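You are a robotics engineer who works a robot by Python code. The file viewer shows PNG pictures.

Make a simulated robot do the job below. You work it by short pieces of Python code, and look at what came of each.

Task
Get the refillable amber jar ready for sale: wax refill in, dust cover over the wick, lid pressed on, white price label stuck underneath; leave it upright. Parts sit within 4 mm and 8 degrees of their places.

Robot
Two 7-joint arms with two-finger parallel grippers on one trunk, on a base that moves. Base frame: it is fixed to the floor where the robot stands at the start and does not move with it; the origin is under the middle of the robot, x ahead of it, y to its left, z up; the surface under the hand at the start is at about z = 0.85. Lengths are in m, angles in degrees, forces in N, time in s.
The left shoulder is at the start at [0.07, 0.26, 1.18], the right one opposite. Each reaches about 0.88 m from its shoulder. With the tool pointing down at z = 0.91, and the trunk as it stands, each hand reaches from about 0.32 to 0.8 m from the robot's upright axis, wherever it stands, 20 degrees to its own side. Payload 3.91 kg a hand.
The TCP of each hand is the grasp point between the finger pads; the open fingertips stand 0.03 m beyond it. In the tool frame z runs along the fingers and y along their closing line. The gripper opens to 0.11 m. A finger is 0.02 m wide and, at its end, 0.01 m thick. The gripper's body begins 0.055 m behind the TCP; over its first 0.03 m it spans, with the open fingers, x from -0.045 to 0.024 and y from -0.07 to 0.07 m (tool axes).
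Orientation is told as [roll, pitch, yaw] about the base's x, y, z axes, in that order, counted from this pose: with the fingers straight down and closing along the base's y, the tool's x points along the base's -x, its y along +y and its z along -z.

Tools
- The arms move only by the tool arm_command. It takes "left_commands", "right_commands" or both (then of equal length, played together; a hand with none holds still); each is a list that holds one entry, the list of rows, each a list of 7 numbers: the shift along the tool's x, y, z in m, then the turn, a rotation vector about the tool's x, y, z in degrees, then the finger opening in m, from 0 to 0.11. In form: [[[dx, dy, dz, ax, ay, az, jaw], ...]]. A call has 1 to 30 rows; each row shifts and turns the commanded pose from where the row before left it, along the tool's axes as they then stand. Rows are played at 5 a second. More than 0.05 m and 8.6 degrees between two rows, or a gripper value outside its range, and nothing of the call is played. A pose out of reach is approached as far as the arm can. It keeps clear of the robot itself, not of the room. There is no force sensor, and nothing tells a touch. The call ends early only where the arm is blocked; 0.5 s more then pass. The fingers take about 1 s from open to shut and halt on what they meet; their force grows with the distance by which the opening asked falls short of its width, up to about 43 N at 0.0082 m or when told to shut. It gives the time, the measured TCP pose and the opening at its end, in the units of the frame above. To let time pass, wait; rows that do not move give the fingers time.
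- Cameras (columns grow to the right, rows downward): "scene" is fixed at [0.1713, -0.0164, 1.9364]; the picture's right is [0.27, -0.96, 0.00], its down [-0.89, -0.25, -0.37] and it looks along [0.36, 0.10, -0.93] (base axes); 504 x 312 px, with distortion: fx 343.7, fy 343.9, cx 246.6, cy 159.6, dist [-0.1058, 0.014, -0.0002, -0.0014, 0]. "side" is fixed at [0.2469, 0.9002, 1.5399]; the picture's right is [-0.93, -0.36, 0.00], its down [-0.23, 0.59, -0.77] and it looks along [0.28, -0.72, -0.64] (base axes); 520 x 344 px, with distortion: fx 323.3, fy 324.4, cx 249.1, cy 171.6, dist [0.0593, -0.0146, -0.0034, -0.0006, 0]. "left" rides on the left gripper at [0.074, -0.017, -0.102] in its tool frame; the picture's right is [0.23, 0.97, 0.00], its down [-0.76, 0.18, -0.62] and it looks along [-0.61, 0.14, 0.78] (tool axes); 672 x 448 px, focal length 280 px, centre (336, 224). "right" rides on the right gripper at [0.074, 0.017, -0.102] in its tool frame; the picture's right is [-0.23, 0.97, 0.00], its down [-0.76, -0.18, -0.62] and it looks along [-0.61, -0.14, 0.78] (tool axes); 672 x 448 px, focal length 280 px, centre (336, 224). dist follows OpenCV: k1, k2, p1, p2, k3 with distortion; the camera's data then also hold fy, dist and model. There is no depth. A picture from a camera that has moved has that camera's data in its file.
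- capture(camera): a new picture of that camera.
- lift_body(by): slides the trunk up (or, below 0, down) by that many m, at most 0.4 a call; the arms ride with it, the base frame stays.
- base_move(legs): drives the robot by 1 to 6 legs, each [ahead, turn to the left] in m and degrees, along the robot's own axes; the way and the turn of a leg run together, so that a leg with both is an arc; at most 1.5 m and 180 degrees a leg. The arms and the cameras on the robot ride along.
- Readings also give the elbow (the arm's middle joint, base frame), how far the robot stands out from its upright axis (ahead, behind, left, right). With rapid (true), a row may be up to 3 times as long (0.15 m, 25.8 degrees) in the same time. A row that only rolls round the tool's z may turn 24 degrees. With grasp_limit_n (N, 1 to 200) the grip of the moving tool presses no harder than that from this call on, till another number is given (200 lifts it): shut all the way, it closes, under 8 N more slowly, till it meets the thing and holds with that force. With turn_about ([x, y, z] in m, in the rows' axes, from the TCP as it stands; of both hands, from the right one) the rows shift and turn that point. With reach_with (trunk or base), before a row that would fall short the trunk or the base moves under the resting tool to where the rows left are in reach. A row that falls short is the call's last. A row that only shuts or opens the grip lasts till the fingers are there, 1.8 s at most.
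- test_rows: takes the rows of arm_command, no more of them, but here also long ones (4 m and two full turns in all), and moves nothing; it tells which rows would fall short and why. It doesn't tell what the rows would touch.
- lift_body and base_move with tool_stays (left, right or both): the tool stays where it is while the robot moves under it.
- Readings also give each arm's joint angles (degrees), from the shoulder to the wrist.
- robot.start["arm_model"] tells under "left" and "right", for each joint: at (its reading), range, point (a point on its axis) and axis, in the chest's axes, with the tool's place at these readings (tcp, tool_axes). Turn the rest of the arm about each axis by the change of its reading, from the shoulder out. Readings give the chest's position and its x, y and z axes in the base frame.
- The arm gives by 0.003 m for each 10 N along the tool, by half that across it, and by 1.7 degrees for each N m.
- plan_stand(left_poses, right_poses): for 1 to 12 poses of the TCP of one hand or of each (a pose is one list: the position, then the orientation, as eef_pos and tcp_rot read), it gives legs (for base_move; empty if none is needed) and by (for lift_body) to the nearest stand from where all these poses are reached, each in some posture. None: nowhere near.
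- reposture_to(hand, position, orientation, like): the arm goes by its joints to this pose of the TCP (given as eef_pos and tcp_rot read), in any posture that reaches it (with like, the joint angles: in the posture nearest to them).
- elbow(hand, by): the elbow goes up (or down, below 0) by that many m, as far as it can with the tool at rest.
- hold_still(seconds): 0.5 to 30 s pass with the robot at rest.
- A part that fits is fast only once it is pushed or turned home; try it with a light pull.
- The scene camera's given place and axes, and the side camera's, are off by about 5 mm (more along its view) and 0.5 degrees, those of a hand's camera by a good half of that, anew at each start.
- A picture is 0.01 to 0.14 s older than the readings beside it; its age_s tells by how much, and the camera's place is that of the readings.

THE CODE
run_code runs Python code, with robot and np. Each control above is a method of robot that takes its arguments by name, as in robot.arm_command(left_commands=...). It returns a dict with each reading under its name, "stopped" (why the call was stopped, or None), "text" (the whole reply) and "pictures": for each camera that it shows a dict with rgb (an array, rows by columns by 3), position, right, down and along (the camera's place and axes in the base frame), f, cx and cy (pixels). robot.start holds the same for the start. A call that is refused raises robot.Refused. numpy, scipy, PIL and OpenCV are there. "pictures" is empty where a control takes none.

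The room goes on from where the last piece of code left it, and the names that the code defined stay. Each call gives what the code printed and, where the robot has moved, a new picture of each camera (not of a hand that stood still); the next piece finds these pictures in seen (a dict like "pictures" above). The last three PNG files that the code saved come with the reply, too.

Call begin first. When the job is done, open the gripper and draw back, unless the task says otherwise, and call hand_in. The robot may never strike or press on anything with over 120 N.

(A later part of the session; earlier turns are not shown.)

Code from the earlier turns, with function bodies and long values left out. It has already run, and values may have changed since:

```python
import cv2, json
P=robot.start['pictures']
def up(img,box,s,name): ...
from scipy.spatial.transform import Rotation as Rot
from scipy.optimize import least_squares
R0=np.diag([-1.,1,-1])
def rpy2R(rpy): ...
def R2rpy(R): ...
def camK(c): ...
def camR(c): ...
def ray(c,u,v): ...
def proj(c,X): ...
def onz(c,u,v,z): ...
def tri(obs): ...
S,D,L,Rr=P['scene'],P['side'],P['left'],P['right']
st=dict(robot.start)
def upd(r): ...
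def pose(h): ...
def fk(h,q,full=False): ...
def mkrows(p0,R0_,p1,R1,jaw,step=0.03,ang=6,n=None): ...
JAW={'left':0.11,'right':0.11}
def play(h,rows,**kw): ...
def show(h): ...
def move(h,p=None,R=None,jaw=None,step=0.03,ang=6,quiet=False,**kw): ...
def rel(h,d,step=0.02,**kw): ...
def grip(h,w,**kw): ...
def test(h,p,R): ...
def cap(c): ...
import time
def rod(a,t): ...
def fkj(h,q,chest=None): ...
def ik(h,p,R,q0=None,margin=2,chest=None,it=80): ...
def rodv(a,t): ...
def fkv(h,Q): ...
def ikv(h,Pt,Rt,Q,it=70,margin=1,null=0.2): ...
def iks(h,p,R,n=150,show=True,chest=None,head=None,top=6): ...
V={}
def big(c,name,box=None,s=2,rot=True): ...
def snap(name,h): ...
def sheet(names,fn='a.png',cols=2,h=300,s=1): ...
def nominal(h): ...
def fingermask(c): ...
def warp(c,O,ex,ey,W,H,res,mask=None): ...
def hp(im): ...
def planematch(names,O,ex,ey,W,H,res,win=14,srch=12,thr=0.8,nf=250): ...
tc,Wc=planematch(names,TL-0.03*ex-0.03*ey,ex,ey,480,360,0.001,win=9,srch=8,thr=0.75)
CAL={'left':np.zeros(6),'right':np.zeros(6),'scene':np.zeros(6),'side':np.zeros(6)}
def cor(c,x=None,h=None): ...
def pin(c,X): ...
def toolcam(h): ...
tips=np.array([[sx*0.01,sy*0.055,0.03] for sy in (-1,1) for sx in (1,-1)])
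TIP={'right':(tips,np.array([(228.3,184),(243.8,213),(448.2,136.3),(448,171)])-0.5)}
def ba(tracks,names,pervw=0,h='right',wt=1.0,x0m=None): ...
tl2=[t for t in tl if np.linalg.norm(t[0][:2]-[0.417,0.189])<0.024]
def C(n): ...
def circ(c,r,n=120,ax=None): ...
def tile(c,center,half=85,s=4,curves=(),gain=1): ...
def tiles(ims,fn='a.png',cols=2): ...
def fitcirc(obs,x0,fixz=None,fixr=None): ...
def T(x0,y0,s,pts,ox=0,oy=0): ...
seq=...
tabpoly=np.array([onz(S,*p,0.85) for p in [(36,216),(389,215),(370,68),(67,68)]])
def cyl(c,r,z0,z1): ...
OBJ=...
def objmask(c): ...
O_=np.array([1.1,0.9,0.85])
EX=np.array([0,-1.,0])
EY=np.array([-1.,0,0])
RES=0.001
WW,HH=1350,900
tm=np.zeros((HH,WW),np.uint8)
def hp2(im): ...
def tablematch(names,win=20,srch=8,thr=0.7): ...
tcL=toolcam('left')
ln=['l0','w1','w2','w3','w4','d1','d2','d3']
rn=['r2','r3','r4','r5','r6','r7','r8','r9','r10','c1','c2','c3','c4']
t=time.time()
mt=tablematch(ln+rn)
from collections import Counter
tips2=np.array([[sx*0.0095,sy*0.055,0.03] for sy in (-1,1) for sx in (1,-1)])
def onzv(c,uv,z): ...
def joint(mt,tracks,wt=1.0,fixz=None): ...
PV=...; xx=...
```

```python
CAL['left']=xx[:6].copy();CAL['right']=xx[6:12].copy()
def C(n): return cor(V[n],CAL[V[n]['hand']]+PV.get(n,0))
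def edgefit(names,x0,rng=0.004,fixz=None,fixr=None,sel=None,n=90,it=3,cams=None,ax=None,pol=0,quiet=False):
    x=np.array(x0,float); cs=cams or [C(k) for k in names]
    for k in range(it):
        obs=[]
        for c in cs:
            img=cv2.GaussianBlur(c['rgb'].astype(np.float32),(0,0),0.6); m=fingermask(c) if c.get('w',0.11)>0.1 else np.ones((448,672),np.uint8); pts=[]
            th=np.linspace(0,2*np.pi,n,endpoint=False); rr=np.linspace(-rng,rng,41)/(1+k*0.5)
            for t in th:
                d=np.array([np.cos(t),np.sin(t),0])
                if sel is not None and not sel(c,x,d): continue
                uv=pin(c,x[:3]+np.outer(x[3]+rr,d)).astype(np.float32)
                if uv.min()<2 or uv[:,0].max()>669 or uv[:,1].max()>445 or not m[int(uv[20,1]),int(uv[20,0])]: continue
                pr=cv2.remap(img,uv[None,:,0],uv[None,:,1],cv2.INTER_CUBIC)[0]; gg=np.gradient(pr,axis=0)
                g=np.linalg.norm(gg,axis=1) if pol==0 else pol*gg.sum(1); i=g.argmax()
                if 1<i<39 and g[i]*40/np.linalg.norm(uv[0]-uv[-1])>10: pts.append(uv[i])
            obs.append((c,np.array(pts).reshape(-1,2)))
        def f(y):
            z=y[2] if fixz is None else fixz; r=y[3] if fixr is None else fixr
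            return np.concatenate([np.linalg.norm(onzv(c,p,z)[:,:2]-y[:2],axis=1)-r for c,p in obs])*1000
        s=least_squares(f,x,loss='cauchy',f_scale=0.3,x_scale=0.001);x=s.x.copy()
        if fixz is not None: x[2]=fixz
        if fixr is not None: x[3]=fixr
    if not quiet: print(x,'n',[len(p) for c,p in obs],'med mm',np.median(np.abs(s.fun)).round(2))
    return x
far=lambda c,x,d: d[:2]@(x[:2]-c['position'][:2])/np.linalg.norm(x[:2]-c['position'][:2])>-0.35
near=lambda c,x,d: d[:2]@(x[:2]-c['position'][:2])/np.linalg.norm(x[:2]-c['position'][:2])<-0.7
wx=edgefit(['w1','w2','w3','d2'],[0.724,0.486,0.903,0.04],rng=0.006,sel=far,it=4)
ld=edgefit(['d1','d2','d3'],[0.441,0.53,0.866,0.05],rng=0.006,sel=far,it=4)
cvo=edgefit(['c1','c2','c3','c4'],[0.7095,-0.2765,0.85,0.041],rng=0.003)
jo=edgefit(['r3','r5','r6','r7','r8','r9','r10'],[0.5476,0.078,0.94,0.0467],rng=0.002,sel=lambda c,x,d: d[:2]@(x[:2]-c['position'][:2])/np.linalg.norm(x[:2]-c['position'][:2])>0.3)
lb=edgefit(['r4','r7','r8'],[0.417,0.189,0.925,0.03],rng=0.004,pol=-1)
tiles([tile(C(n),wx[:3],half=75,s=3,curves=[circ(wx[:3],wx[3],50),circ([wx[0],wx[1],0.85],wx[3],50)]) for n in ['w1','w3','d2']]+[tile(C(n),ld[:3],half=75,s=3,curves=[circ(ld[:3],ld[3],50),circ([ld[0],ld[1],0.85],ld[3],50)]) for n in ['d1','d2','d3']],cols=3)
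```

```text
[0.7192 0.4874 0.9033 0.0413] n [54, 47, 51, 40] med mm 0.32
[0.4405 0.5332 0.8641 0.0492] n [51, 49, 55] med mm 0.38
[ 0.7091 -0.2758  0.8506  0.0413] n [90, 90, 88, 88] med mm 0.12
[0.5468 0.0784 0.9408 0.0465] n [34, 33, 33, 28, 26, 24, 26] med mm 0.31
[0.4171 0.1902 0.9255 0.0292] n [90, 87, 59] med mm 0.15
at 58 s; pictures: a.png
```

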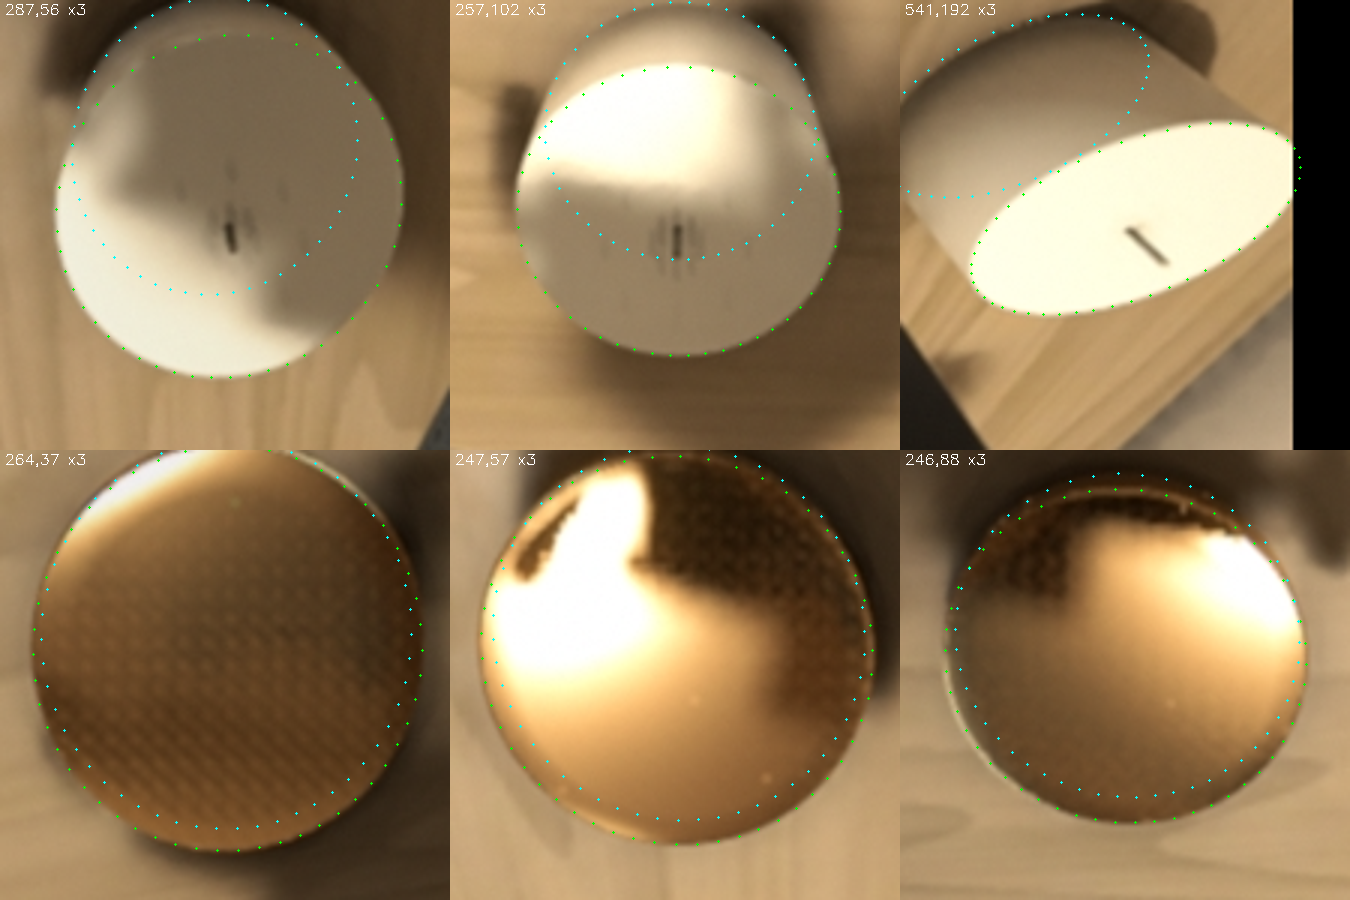

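```python
move('left',[0.52,0.42,1.06],[0,0,-90],ang=8)
move('left',[0.547,0.078,1.06],[0,0,-90]); snap('j1','left')
move('left',[0.547,0.078,1.00],[0,0,-90]); snap('j2','left')
move('left',[0.547,0.078,1.00],[0,0,-180],ang=8); snap('j3','left')
move('left',[0.547,0.078,1.00],[0,0,-90],ang=8); snap('j4','left')
farj=lambda c,x,d: d[:2]@(x[:2]-c['position'][:2])/np.linalg.norm(x[:2]-c['position'][:2])>0.1
for n in ['j1','j2','j3','j4']: edgefit([n],jo,rng=0.003,sel=farj,fixz=0.9408,fixr=0.0465)
tiles([tile(C(n),jo[:3],half=110,s=3,curves=[circ(jo[:3],jo[3],60),circ(jo[:3],0.0428,60)],gain=1.3) for n in ['j1','j2','j3','j4']])
```

```text
left [0.5201 0.4206 1.061 ] [0.1, 0.1, -89.6] w 0.11 q [133.6, 47.2, -123.1, 120.5, -76.4, 24.5, 60.1] t 61.1
left [0.5474 0.0772 1.0615] [-0.2, -0.1, -90.3] w 0.11 q [124.7, 0.9, -104.7, 107.9, -65.1, 28.9, 100.5] t 64.1
left [0.5459 0.0778 1.0003] [0.2, 0.0, -90.2] w 0.11 q [118.6, -0.6, -108.6, 110.0, -62.5, 20.4, 102.7] t 65.2
left [0.5469 0.0767 0.9995] [-0.1, -0.3, -179.6] w 0.11 q [123.7, -2.7, -115.9, 110.1, -53.1, 23.0, 14.9] t 68.0
left [0.5464 0.079  1.001 ] [0.1, -0.1, -89.8] w 0.11 q [118.5, -0.4, -108.7, 109.6, -62.6, 20.5, 102.5] t 70.9
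[0.5452 0.0783 0.9408 0.0465] n [34] med mm 0.22
[0.546  0.0785 0.9408 0.0465] n [32] med mm 0.22
[0.548  0.0784 0.9408 0.0465] n [36] med mm 0.43
[0.5464 0.0814 0.9408 0.0465] n [36] med mm 0.52
at 71 s; pictures: scene, left, side, a.png
```

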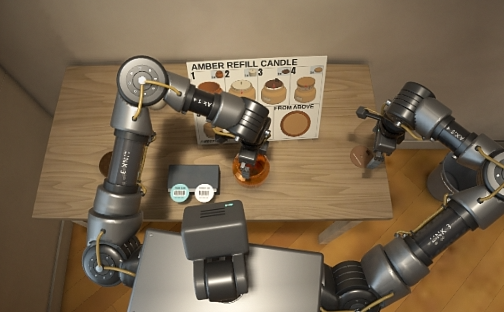

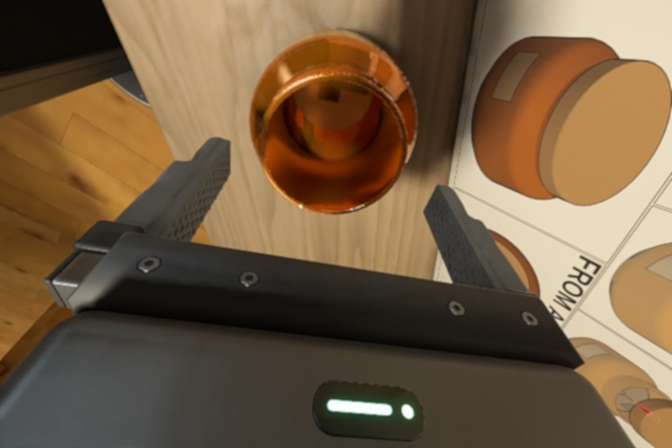

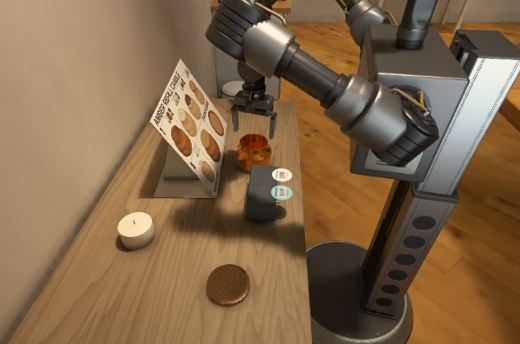

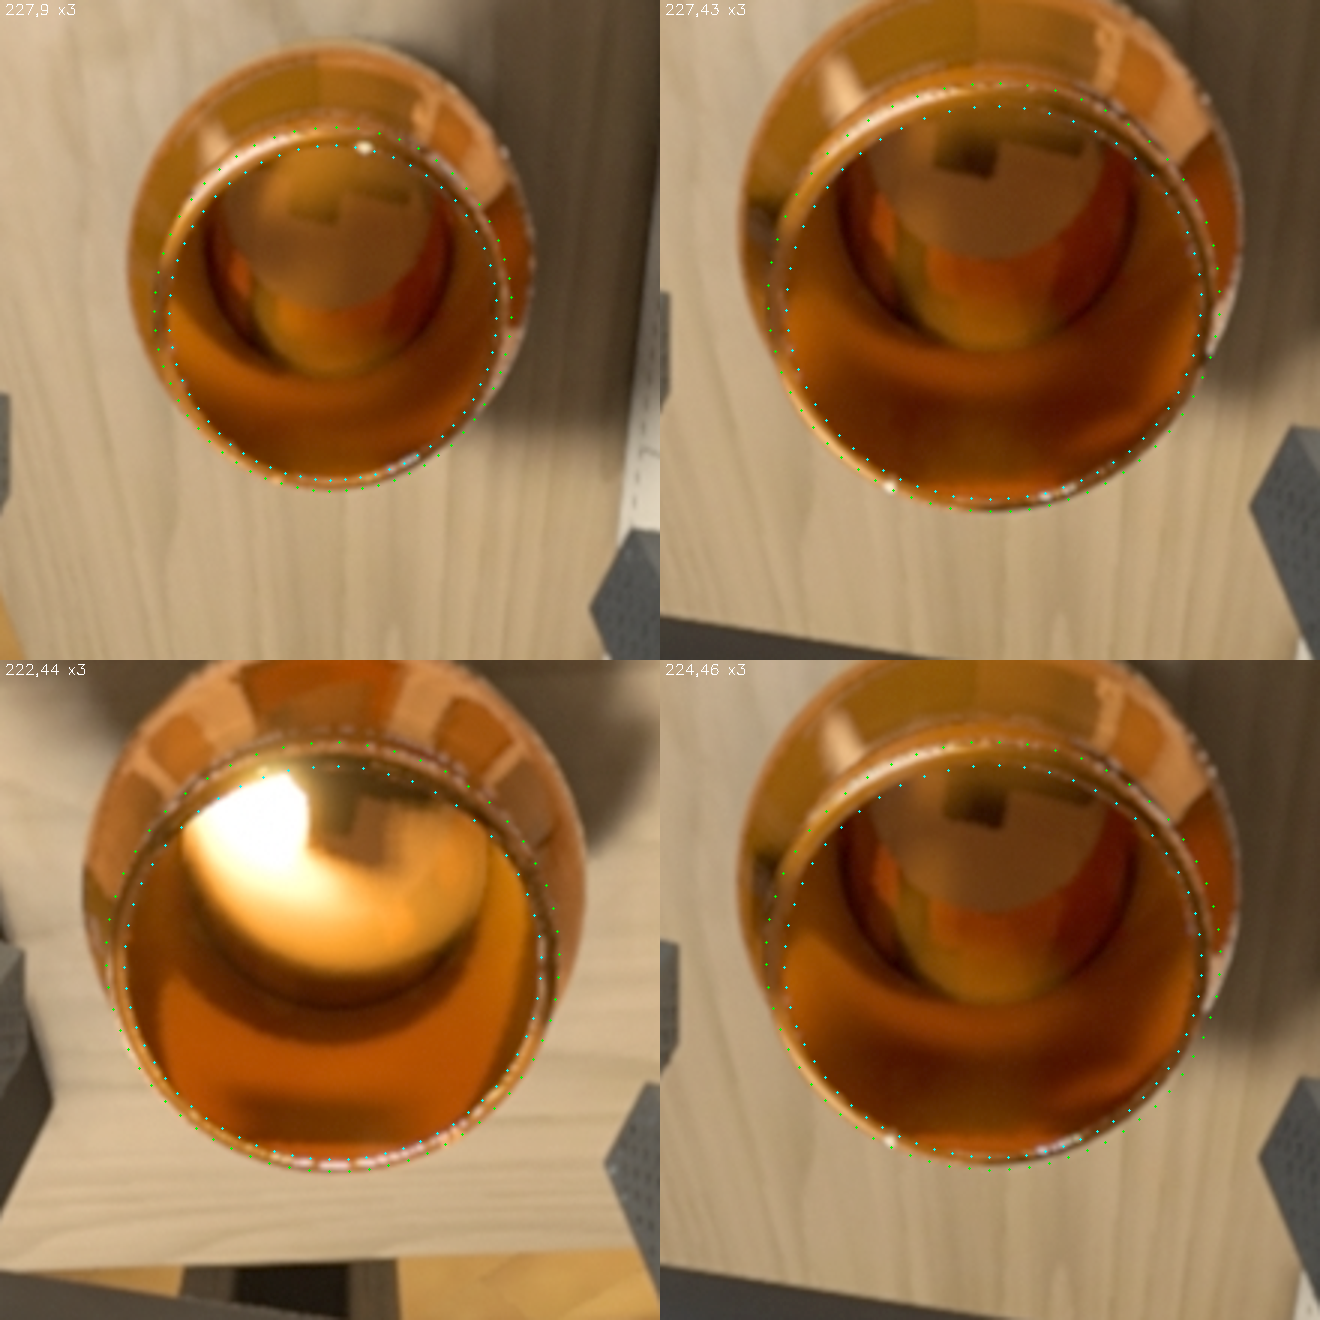

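```python
JC=np.array([0.5464,0.0788,0.9408])
TCAM={h:cor(toolcam(h),CAL[h]) for h in ('left','right')}
def camat(c,p,R):
    t=TCAM[c['hand']]; d=dict(c); d['position']=p+R@t['position']; d['right'],d['down'],d['along']=camR(t)@R.T; return d
def Ct(n): return camat(V[n],V[n]['tp'],V[n]['tR'])   # camera tied to the TCP reading
move('left',[0.55,0.12,1.05],[0,0,-90],quiet=True)
move('left',[0.56,0.44,1.04],[0,0,-90],quiet=True)
move('left',[0.7192,0.4874,1.0],[0,0,-90])
move('left',[0.7192,0.4874,0.95],[0,0,-90],step=0.015); snap('w5','left')
w=edgefit(None,wx,rng=0.004,sel=far,fixr=wx[3],cams=[Ct('w5')]); print('off from TCP',w[:3]-V['w5']['tp'])
w=edgefit(None,wx,rng=0.004,sel=far,fixr=wx[3],fixz=wx[2],cams=[Ct('w5')]); print('off from TCP',w[:3]-V['w5']['tp'])
tiles([tile(Ct('w5'),w[:3],half=110,s=3,curves=[circ(w[:3],w[3],60)])],cols=1)
```

```text
left [0.7183 0.4908 1.    ] [-0.1, 0.0, -90.0] w 0.11 q [113.7, 24.2, -137.6, 58.6, -68.5, 37.4, 24.5] t 76.5
left [0.7197 0.4859 0.9499] [0.1, 0.1, -90.0] w 0.11 q [107.7, 26.0, -132.3, 59.2, -67.6, 30.7, 25.4] t 77.7
[0.7201 0.487  0.9032 0.0413] n [53] med mm 0.17
off from TCP [ 0.0004  0.0011 -0.0467]
[0.72   0.487  0.9033 0.0413] n [54] med mm 0.19
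off from TCP [ 0.0003  0.0011 -0.0466]
at 78 s; pictures: scene, left, side, a.png
```

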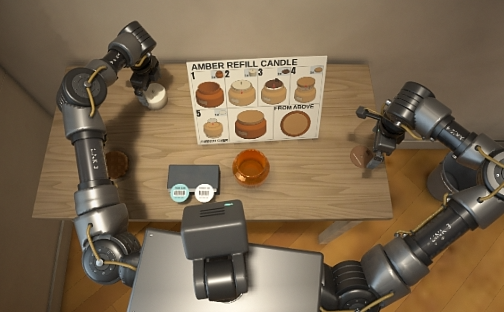

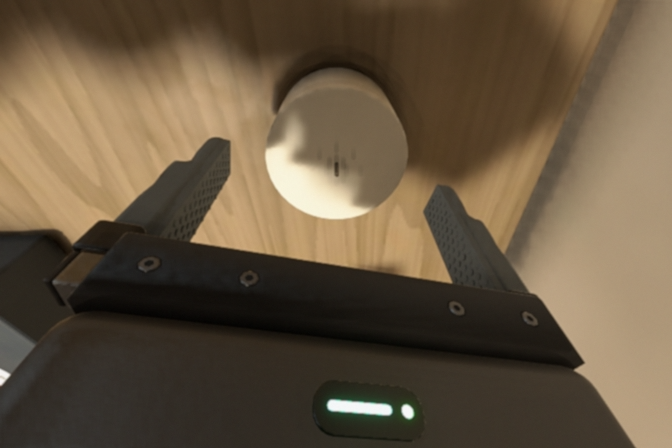

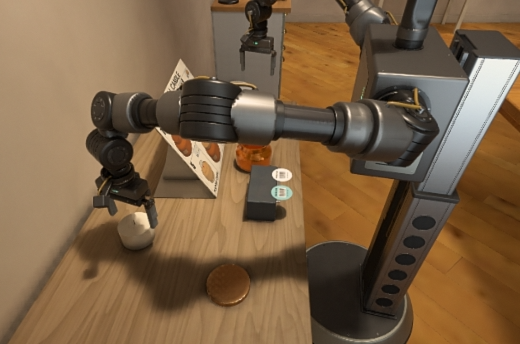

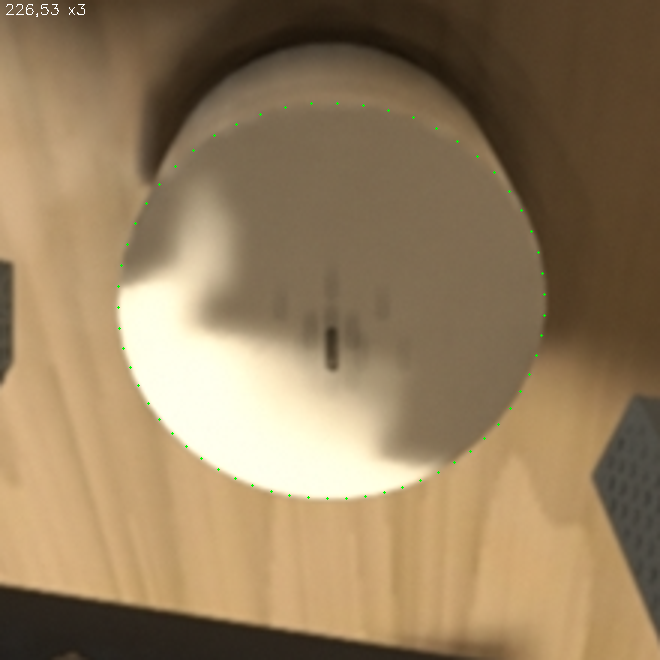

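```python
rel('left',[0.0003,0.0011,-0.0257],step=0.01)
grip('left',0.092)
grip('left',0.0,grasp_limit_n=16)
snap('w6','left')
rel('left',[0,0,0.015],step=0.005); snap('w7','left')
for n in ['w6','w7']:
    w=edgefit(None,np.r_[V[n]['tp']+[0,0,-0.021],wx[3]],rng=0.003,sel=lambda c,x,d: d[1]<-0.4 or (abs(d[0])>0.6 and d[1]>0.4),fixr=wx[3],cams=[Ct(n)]); print('in tool',V[n]['tR'].T@(w[:3]-V[n]['tp']))
tiles([tile(Ct(n),V[n]['tp']+[0,0,-0.021],half=130,s=3,curves=[circ(V[n]['tp']+[0,0,-0.021],w[3],60),circ(V[n]['tp']+[0,0,-0.0743],w[3],60)]) for n in ['w6','w7']])
```

```text
left [0.7199 0.4866 0.9243] [0.1, 0.1, -90.0] w 0.11 q [104.9, 26.3, -131.7, 58.8, -65.7, 29.0, 25.9] t 78.7
left [0.7198 0.4867 0.9243] [0.1, 0.1, -89.9] w 0.0921 q [104.8, 26.3, -131.7, 58.7, -65.7, 29.0, 25.9] t 79.5
left [0.7197 0.487  0.9247] [0.0, 0.0, -90.0] w 0.0822 q [104.9, 26.3, -131.7, 58.8, -65.8, 29.0, 25.8] t 81.5
left [0.7197 0.4859 0.9402] [0.0, 0.0, -90.0] w 0.0822 q [106.5, 26.2, -131.7, 58.9, -67.3, 29.9, 25.2] t 82.8
[0.7195 0.4883 0.9045 0.0413] n [47] med mm 0.2
in tool [ 0.0013 -0.0002  0.0202]
[0.7194 0.4874 0.92   0.0413] n [47] med mm 0.25
in tool [ 0.0015 -0.0003  0.0202]
at 83 s; pictures: scene, left, side, a.png
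```

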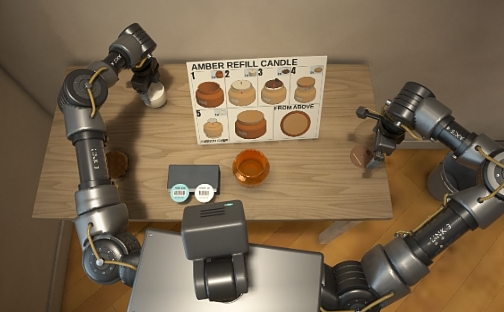

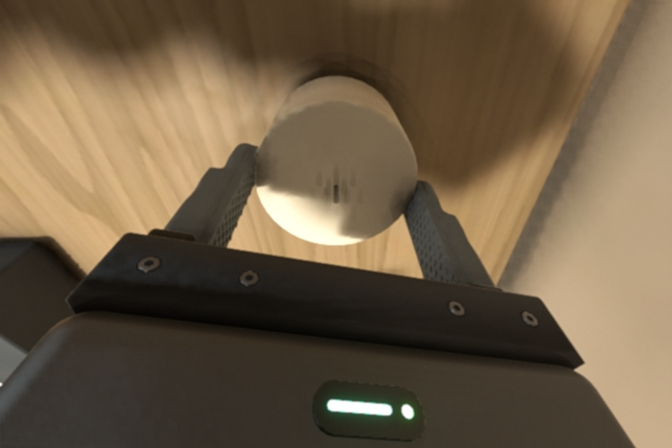

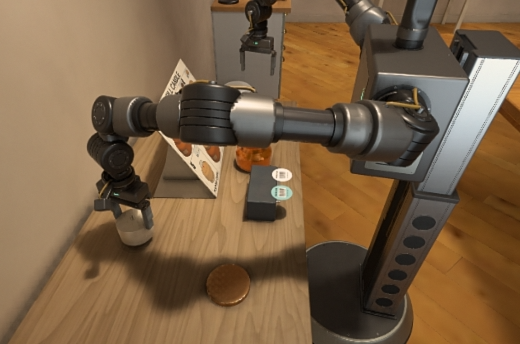

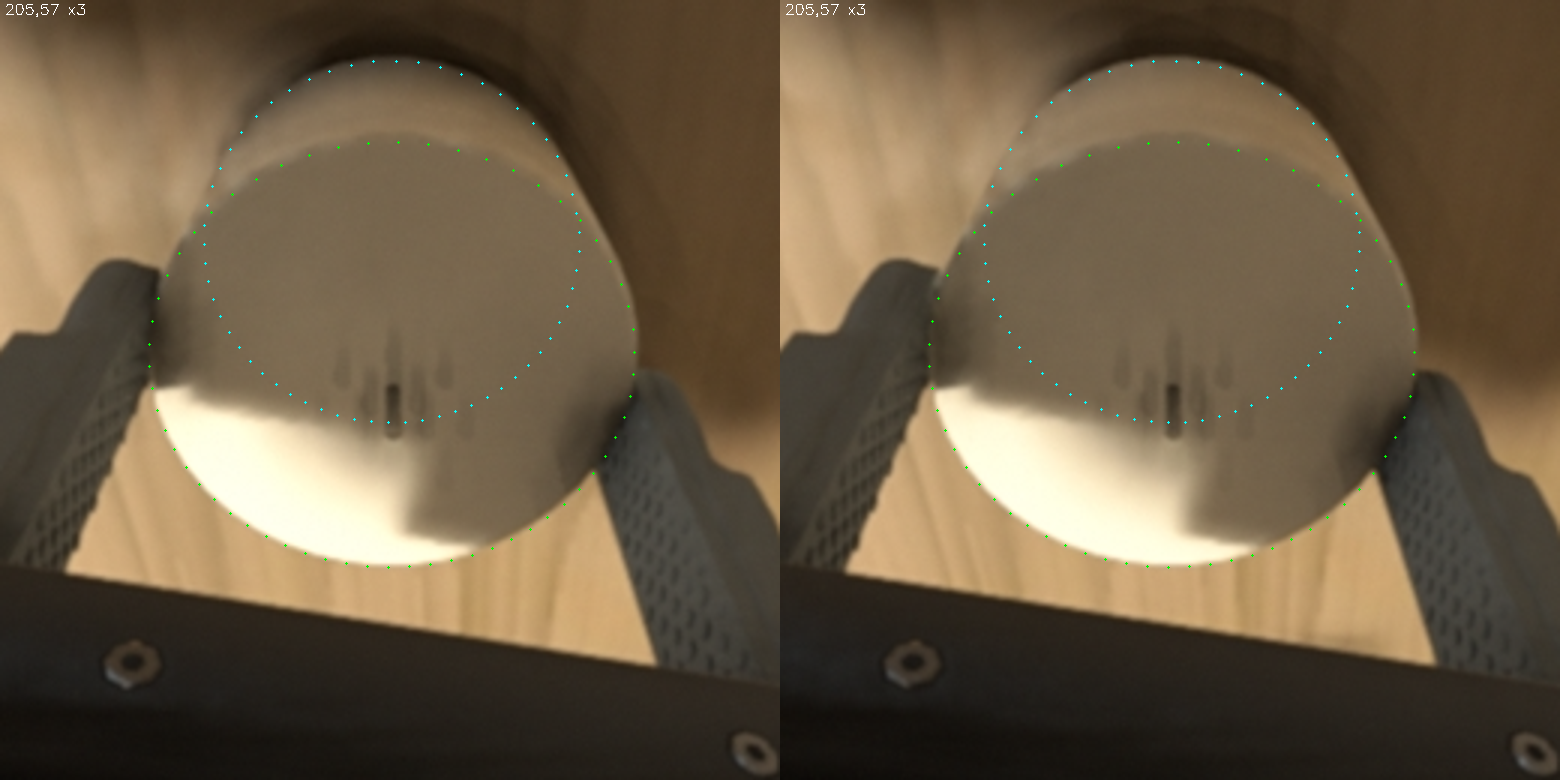

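```python
def path(h,pts,R=None,step=0.02,ang=6,**kw):
    p0,R0_=pose(h); rows=[]
    for q in pts:
        if len(q)==2: p1=np.array(q[0],float);R1=np.array(q[1],float);R1=rpy2R(R1) if R1.shape==(3,) else R1
        else: p1=np.array(q,float);R1=R0_ if R is None else rpy2R(R)
        rows+=mkrows(p0,R0_,p1,R1,JAW[h],step,ang); p0,R0_=p1,R1
    r=play(h,rows,**kw); show(h); return r
path('left',[[0.70,0.487,1.0],[0.57,0.44,1.04],[0.535,0.30,1.04],[0.5466,0.0775,1.04]],R=[0,0,-90])
move('left',[0.5466,0.0775,1.022],[0,0,-90],step=0.008); snap('w8','left')
def showwax(n):
    c=Ct(n);wt_=V[n]['tp']+V[n]['tR']@[0.0013,-0.0002,0.0202];wb=V[n]['tp']+V[n]['tR']@[0.0013,-0.0002,0.0735]
    return tile(c,wb,half=110,s=5,curves=[circ(wt_,0.0413,60),circ(wb,0.0413,60),circ(JC,0.0465,60),circ([JC[0],JC[1],0.905],0.06,60)],gain=1.3)
tiles([showwax('w8')],cols=1)
```

```text
left [0.5471 0.0776 1.038 ] [0.0, 0.3, -89.9] w 0.0 q [122.5, 0.1, -106.1, 108.5, -64.6, 25.8, 101.6] t 91.0
left [0.5466 0.0775 1.0216] [0.0, 0.3, -89.9] w 0.0 q [120.6, -0.2, -106.9, 108.8, -64.2, 23.6, 101.8] t 92.0
at 92 s; pictures: scene, left, side, a.png
```

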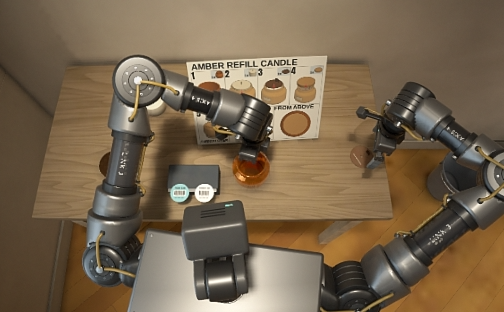

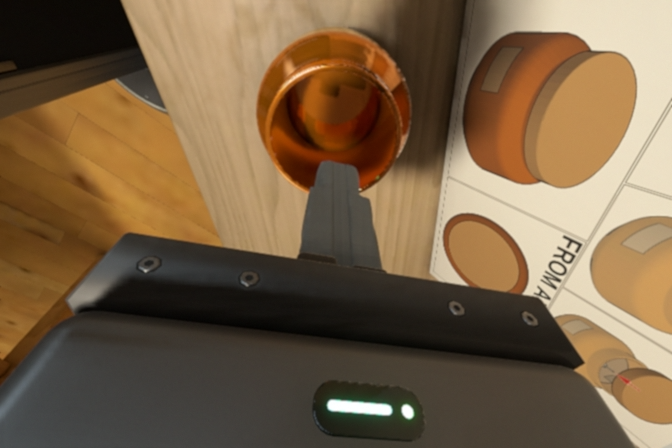

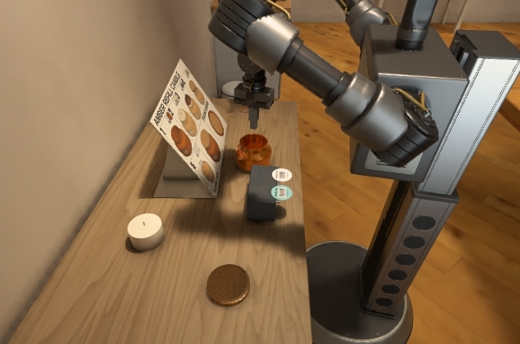

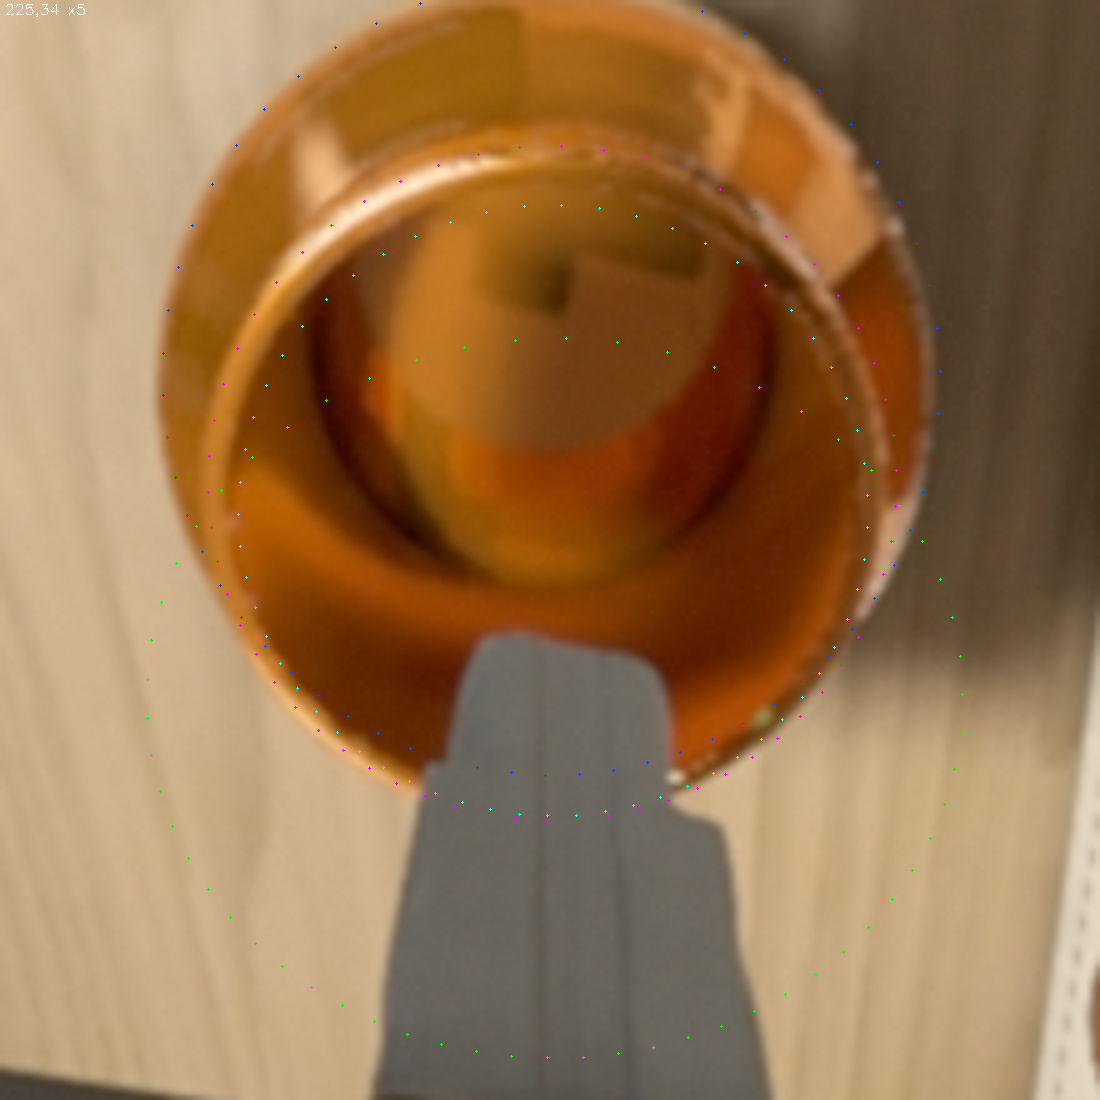

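```python
g=tri([(seen['side'],145,223.5),(S,153,92.5)])
print(onz(seen['side'],144,227,0.903),onz(P['side'],134.2,223.5,0.903))
grip('left',0.11,grasp_limit_n=200)
path('left',[[0.5466,0.0775,1.05],[0.535,0.30,1.05],[0.57,0.44,1.04],[0.685,0.48,0.99]],R=[0,0,-90],step=0.03)
snap('w9','left')
g=onz(seen['side'],144,227,0.903)-onz(P['side'],134.2,223.5,0.903)+wx[:3]
w=edgefit(None,np.r_[g[:2],0.9033,0.0413],rng=0.012,sel=far,fixr=0.0413,fixz=0.9033,cams=[Ct('w9')],it=6)
tiles([tile(Ct('w9'),w[:3],half=110,s=4,curves=[circ(w[:3],w[3],60)])],cols=1)
```

```text
[0.6962 0.483  0.903 ] [0.7265 0.4821 0.903 ]
left [0.5477 0.0771 1.0214] [0.1, -0.1, -90.0] w 0.1096 q [121.1, -0.2, -107.6, 109.1, -63.0, 23.6, 102.2] t 93.4
left [0.6846 0.481  0.9898] [-0.2, 0.1, -90.0] w 0.1096 q [116.2, 30.8, -133.5, 73.4, -68.2, 29.5, 31.6] t 97.7
[0.6944 0.4828 0.9033 0.0413] n [54] med mm 0.2
at 98 s; pictures: scene, left, side, a.png
```

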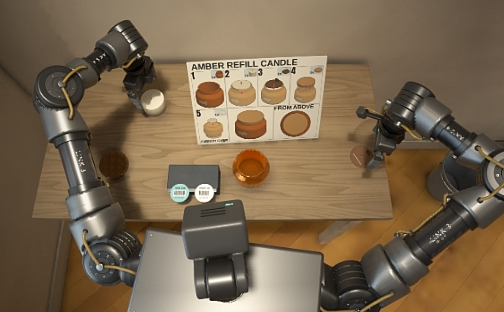

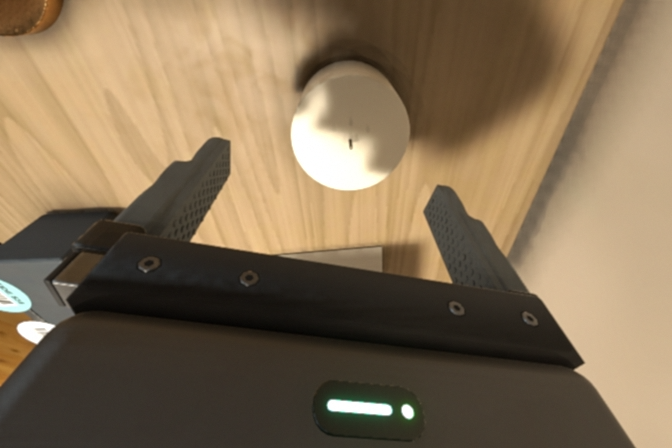

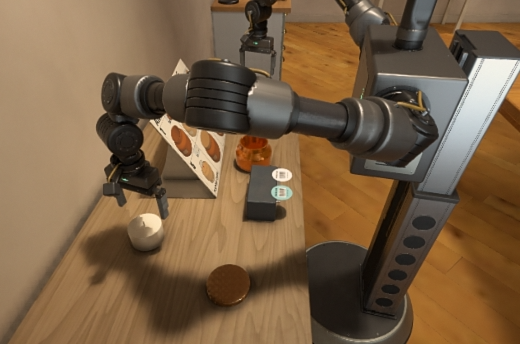

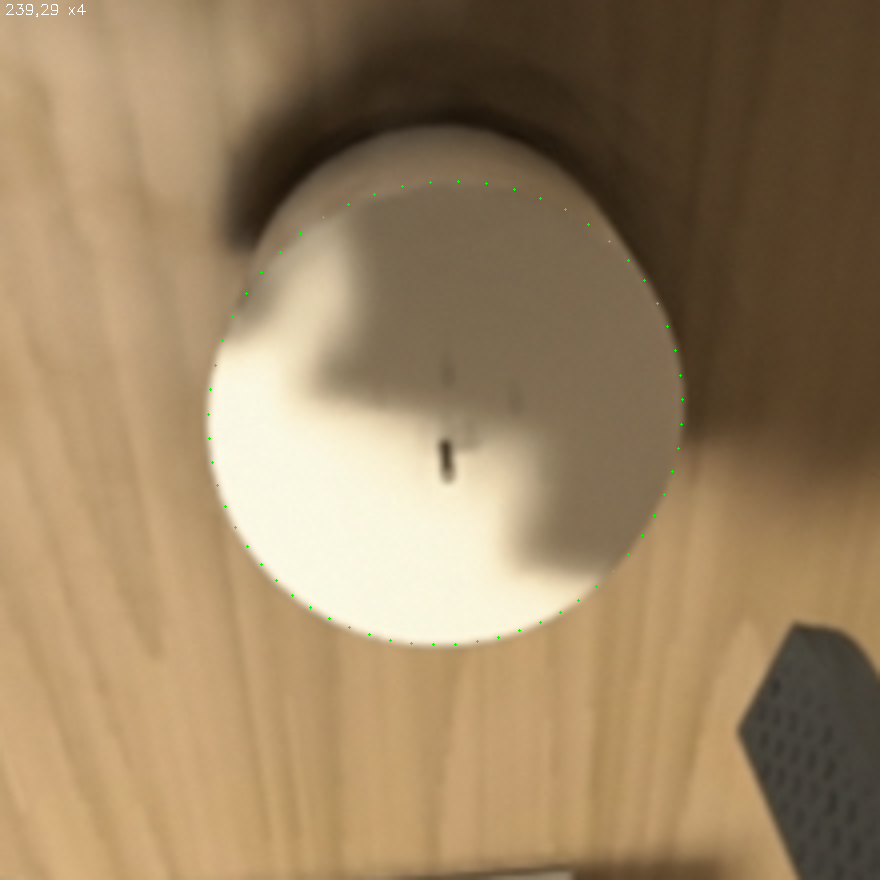

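```python
move('left',[0.6944,0.4828,0.95],[0,0,-90],step=0.015); snap('w10','left')
w=edgefit(None,w,rng=0.004,sel=far,fixr=0.0413,fixz=0.9033,cams=[Ct('w10')]); off=w[:3]-V['w10']['tp']; print(off)
rel('left',[off[0],off[1],off[2]+0.013],step=0.01)
grip('left',0.09); grip('left',0.0)
def waxin(n,z=0.013):
    snap(n,'left'); c=dict(TCAM['left']); c['rgb']=V[n]['rgb']
    c=camat(V[n],np.zeros(3),R0); c['w']=0
    w=edgefit(None,[0,0,-z,0.0413],rng=0.004,sel=lambda c,x,d: d[0]>0.4 or (abs(d[1])>0.6 and d[0]<-0.4),fixr=0.0413,cams=[c],quiet=True); t=R0@w[:3]; print(n,'wax top in tool',t,'w',st['left_gripper_width']); return t
waxin('g0')
rel('left',[0,0,0.006],step=0.003); waxin('g1')
p,_=pose('left')
path('left',[p+[-0.06,0,0],p+[-0.02,0,0],p+[-0.08,-0.02,0]],step=0.02); waxin('g2')
upd(robot.hold_still(seconds=4)); waxin('g3')
tiles([tile(V[n],(336,170),half=110,s=3) for n in ['g0','g3']])
```

```text
left [0.694  0.4828 0.9504] [-0.1, 0.1, -90.0] w 0.1096 q [109.9, 30.5, -130.5, 69.5, -67.4, 26.1, 30.0] t 98.9
[0.694  0.4826 0.9033 0.0413] n [54] med mm 0.19
[-0.     -0.0002 -0.0471]
left [0.6952 0.4823 0.9151] [-0.1, 0.2, -90.0] w 0.1096 q [104.9, 31.3, -127.3, 68.3, -66.8, 22.2, 29.4] t 100.2
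left [0.6949 0.4821 0.917 ] [-0.1, 0.2, -90.0] w 0.0901 q [104.9, 31.3, -127.3, 68.3, -66.9, 22.3, 29.4] t 101.0
left [0.6946 0.4819 0.9168] [-0.1, 0.2, -90.0] w 0.0821 q [104.9, 31.3, -127.2, 68.5, -66.9, 22.2, 29.5] t 102.2
g0 wax top in tool [ 0.0011 -0.0003  0.013 ] w 0.0821
left [0.6944 0.482  0.9208] [-0.2, 0.2, -90.0] w 0.0821 q [105.4, 31.2, -127.2, 68.4, -67.4, 22.5, 29.4] t 103.1
g1 wax top in tool [ 0.0011 -0.0004  0.013 ] w 0.0821
left [0.6145 0.4617 0.9228] [-0.1, 0.1, -90.0] w 0.0821 q [109.1, 42.6, -122.9, 94.7, -69.3, 12.2, 42.3] t 105.4
g2 wax top in tool [ 0.001  -0.0003  0.0131] w 0.0821
g3 wax top in tool [ 0.0011 -0.0002  0.0131] w 0.0821
at 109 s; pictures: scene, left, side, a.png
```

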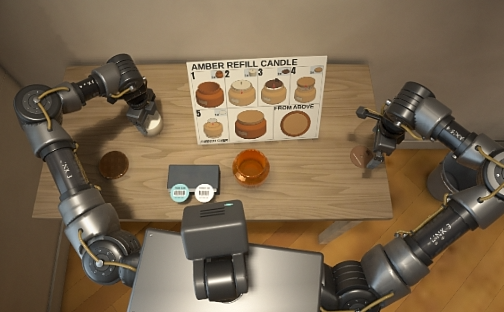

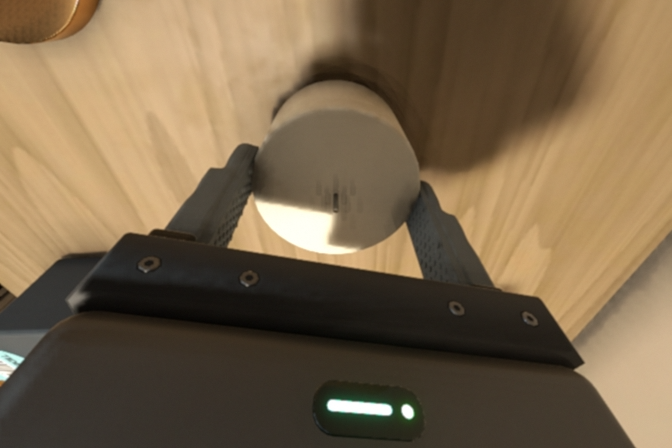

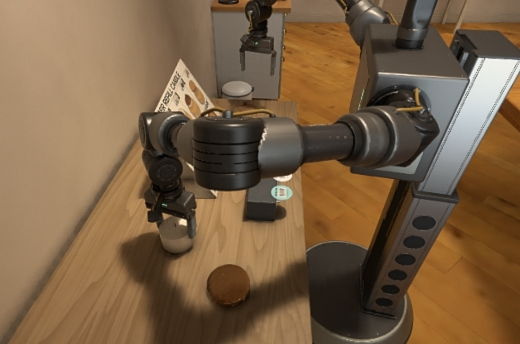

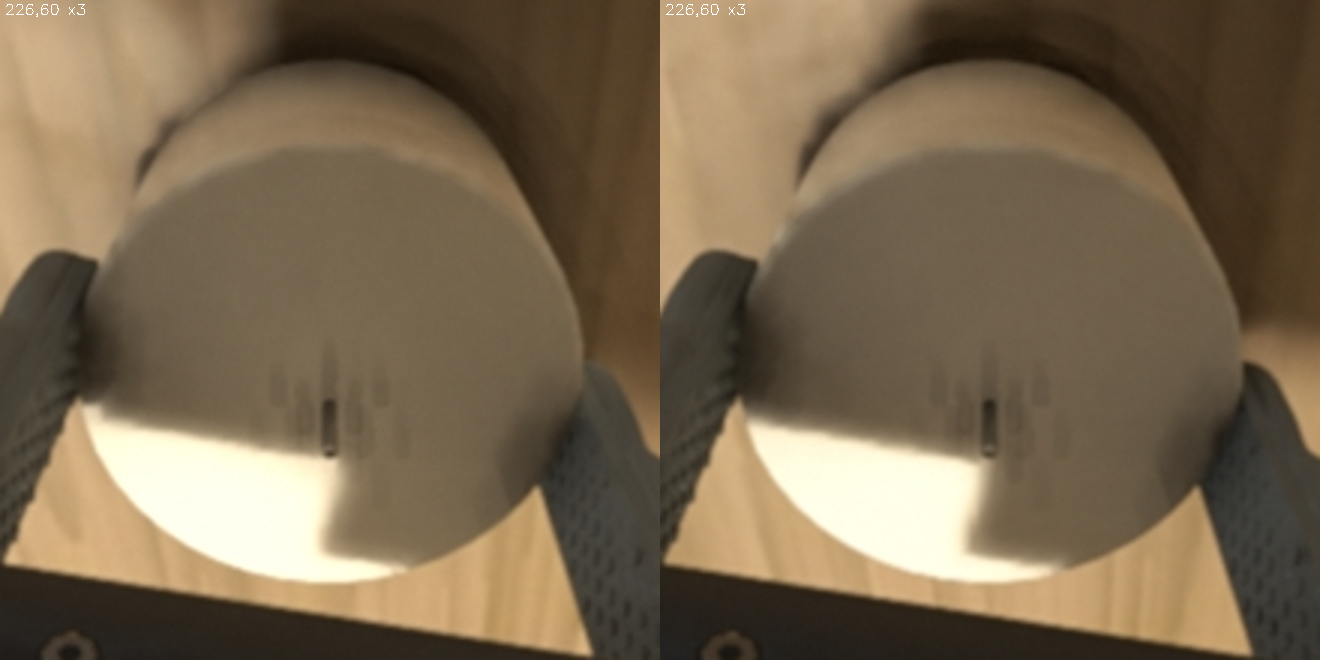

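```python
ok=True
for k,p in enumerate([[0.57,0.44,0.93],[0.56,0.42,0.975],[0.55,0.38,1.025],[0.54,0.25,1.025],[0.5464,0.0777,1.025]]):
    move('left',p,[0,0,-90],step=0.01,quiet=True); t=waxin('g4')
    if abs(t[2]-0.013)>0.001 or st['left_gripper_width']<0.08: ok=False; break
if ok:
    move('left',[0.5464,0.0777,1.012],[0,0,-90],step=0.005); snap('w11','left')
    def showwax(n):
        c=Ct(n);wt_=V[n]['tp']+V[n]['tR']@[0.0011,-0.0003,0.013];wb=V[n]['tp']+V[n]['tR']@[0.0011,-0.0003,0.0663]
        return tile(c,wb,half=110,s=5,curves=[circ(wt_,0.0413,90),circ(wb,0.0413,90),circ(JC,0.0465,90),circ([JC[0],JC[1],0.905],0.06,90)],gain=1.3)
    tiles([showwax('w11')],cols=1)
```

```text
g4 wax top in tool [ 0.0006 -0.0003  0.0135] w 0.0821
g4 wax top in tool [ 0.0005 -0.0002  0.0135] w 0.0821
g4 wax top in tool [ 0.0013 -0.0008  0.0128] w 0.0821
g4 wax top in tool [ 0.0003 -0.0004  0.0137] w 0.0821
g4 wax top in tool [ 0.0007 -0.0004  0.0136] w 0.0821
left [0.5463 0.0771 1.0113] [-0.2, -0.1, -90.2] w 0.0821 q [117.3, 0.2, -104.8, 108.9, -67.0, 21.3, 101.2] t 123.0
at 123 s; pictures: scene, left, side, a.png
```

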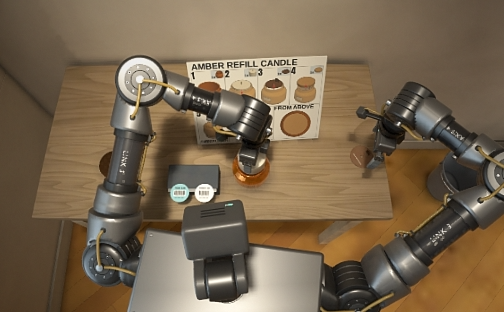

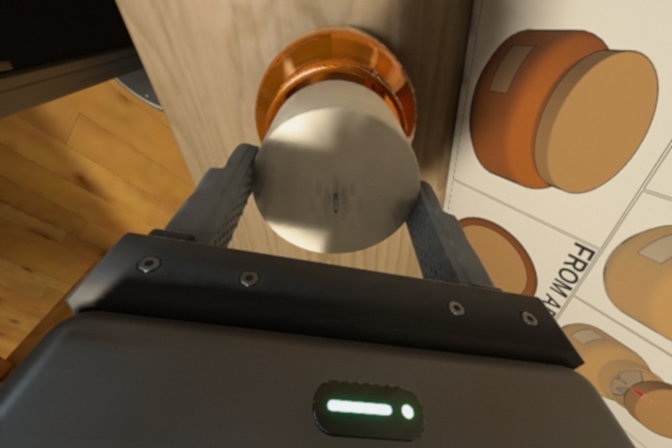

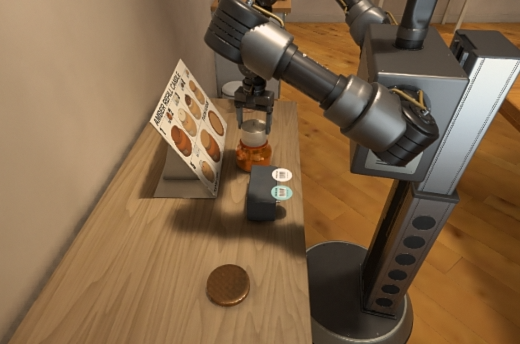

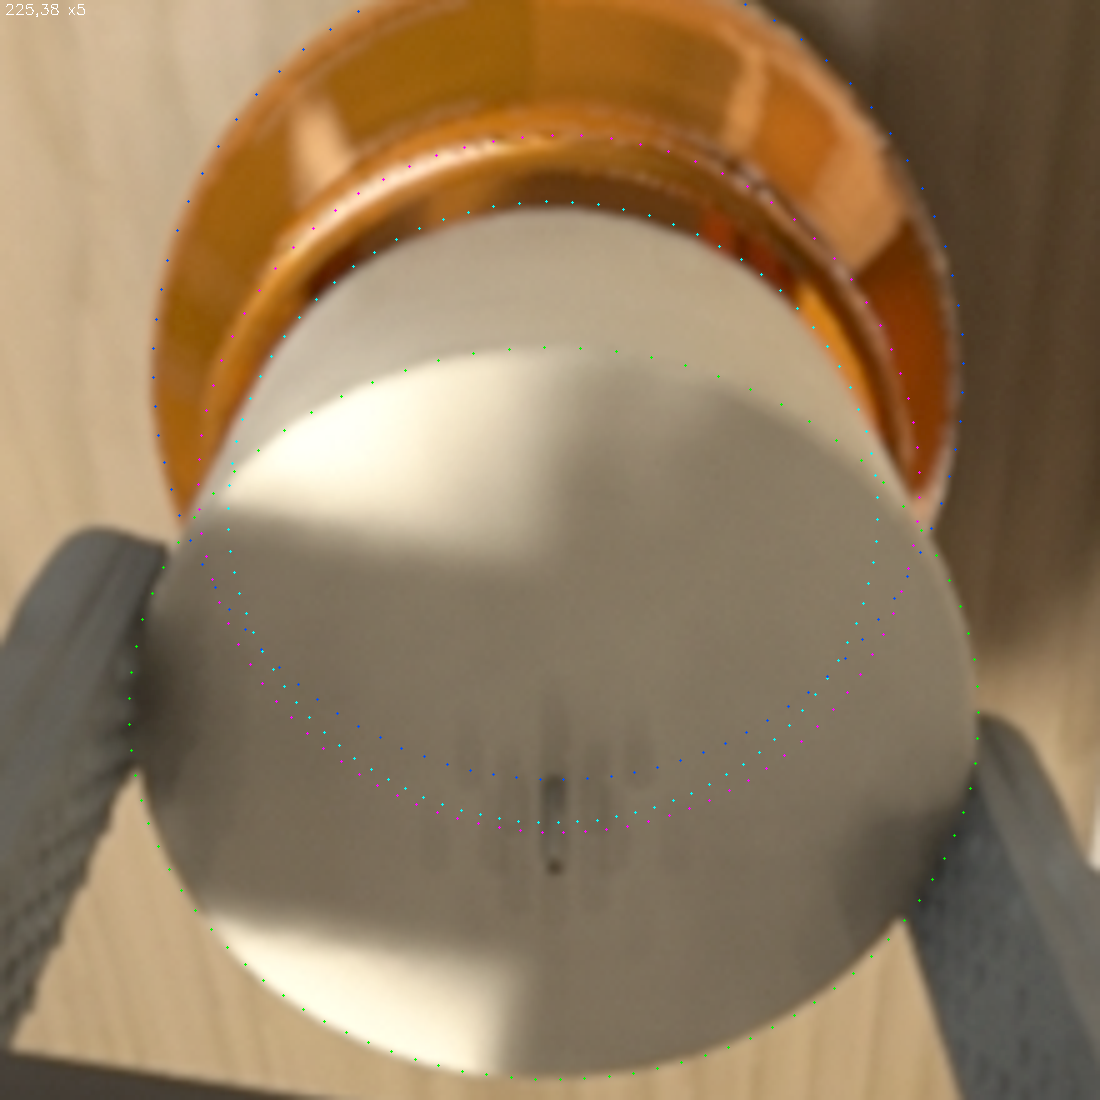

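```python
rel('left',[0,0.0013,-0.002],step=0.002); snap('w12','left')
rel('left',[0,0,-0.007],step=0.002); snap('w13','left')
a,b=showwax('w12'),showwax('w13'); tiles([a[:650],b[:650]],cols=1)
```

```text
left [0.5462 0.0777 1.0091] [-0.2, -0.1, -90.2] w 0.0821 q [117.0, 0.4, -104.9, 109.2, -67.0, 20.9, 101.3] t 123.7
left [0.5461 0.078  1.0021] [-0.2, -0.1, -90.2] w 0.0821 q [116.2, 0.2, -105.3, 109.2, -66.8, 19.9, 101.4] t 124.9
at 125 s; pictures: scene, left, side, a.png
```

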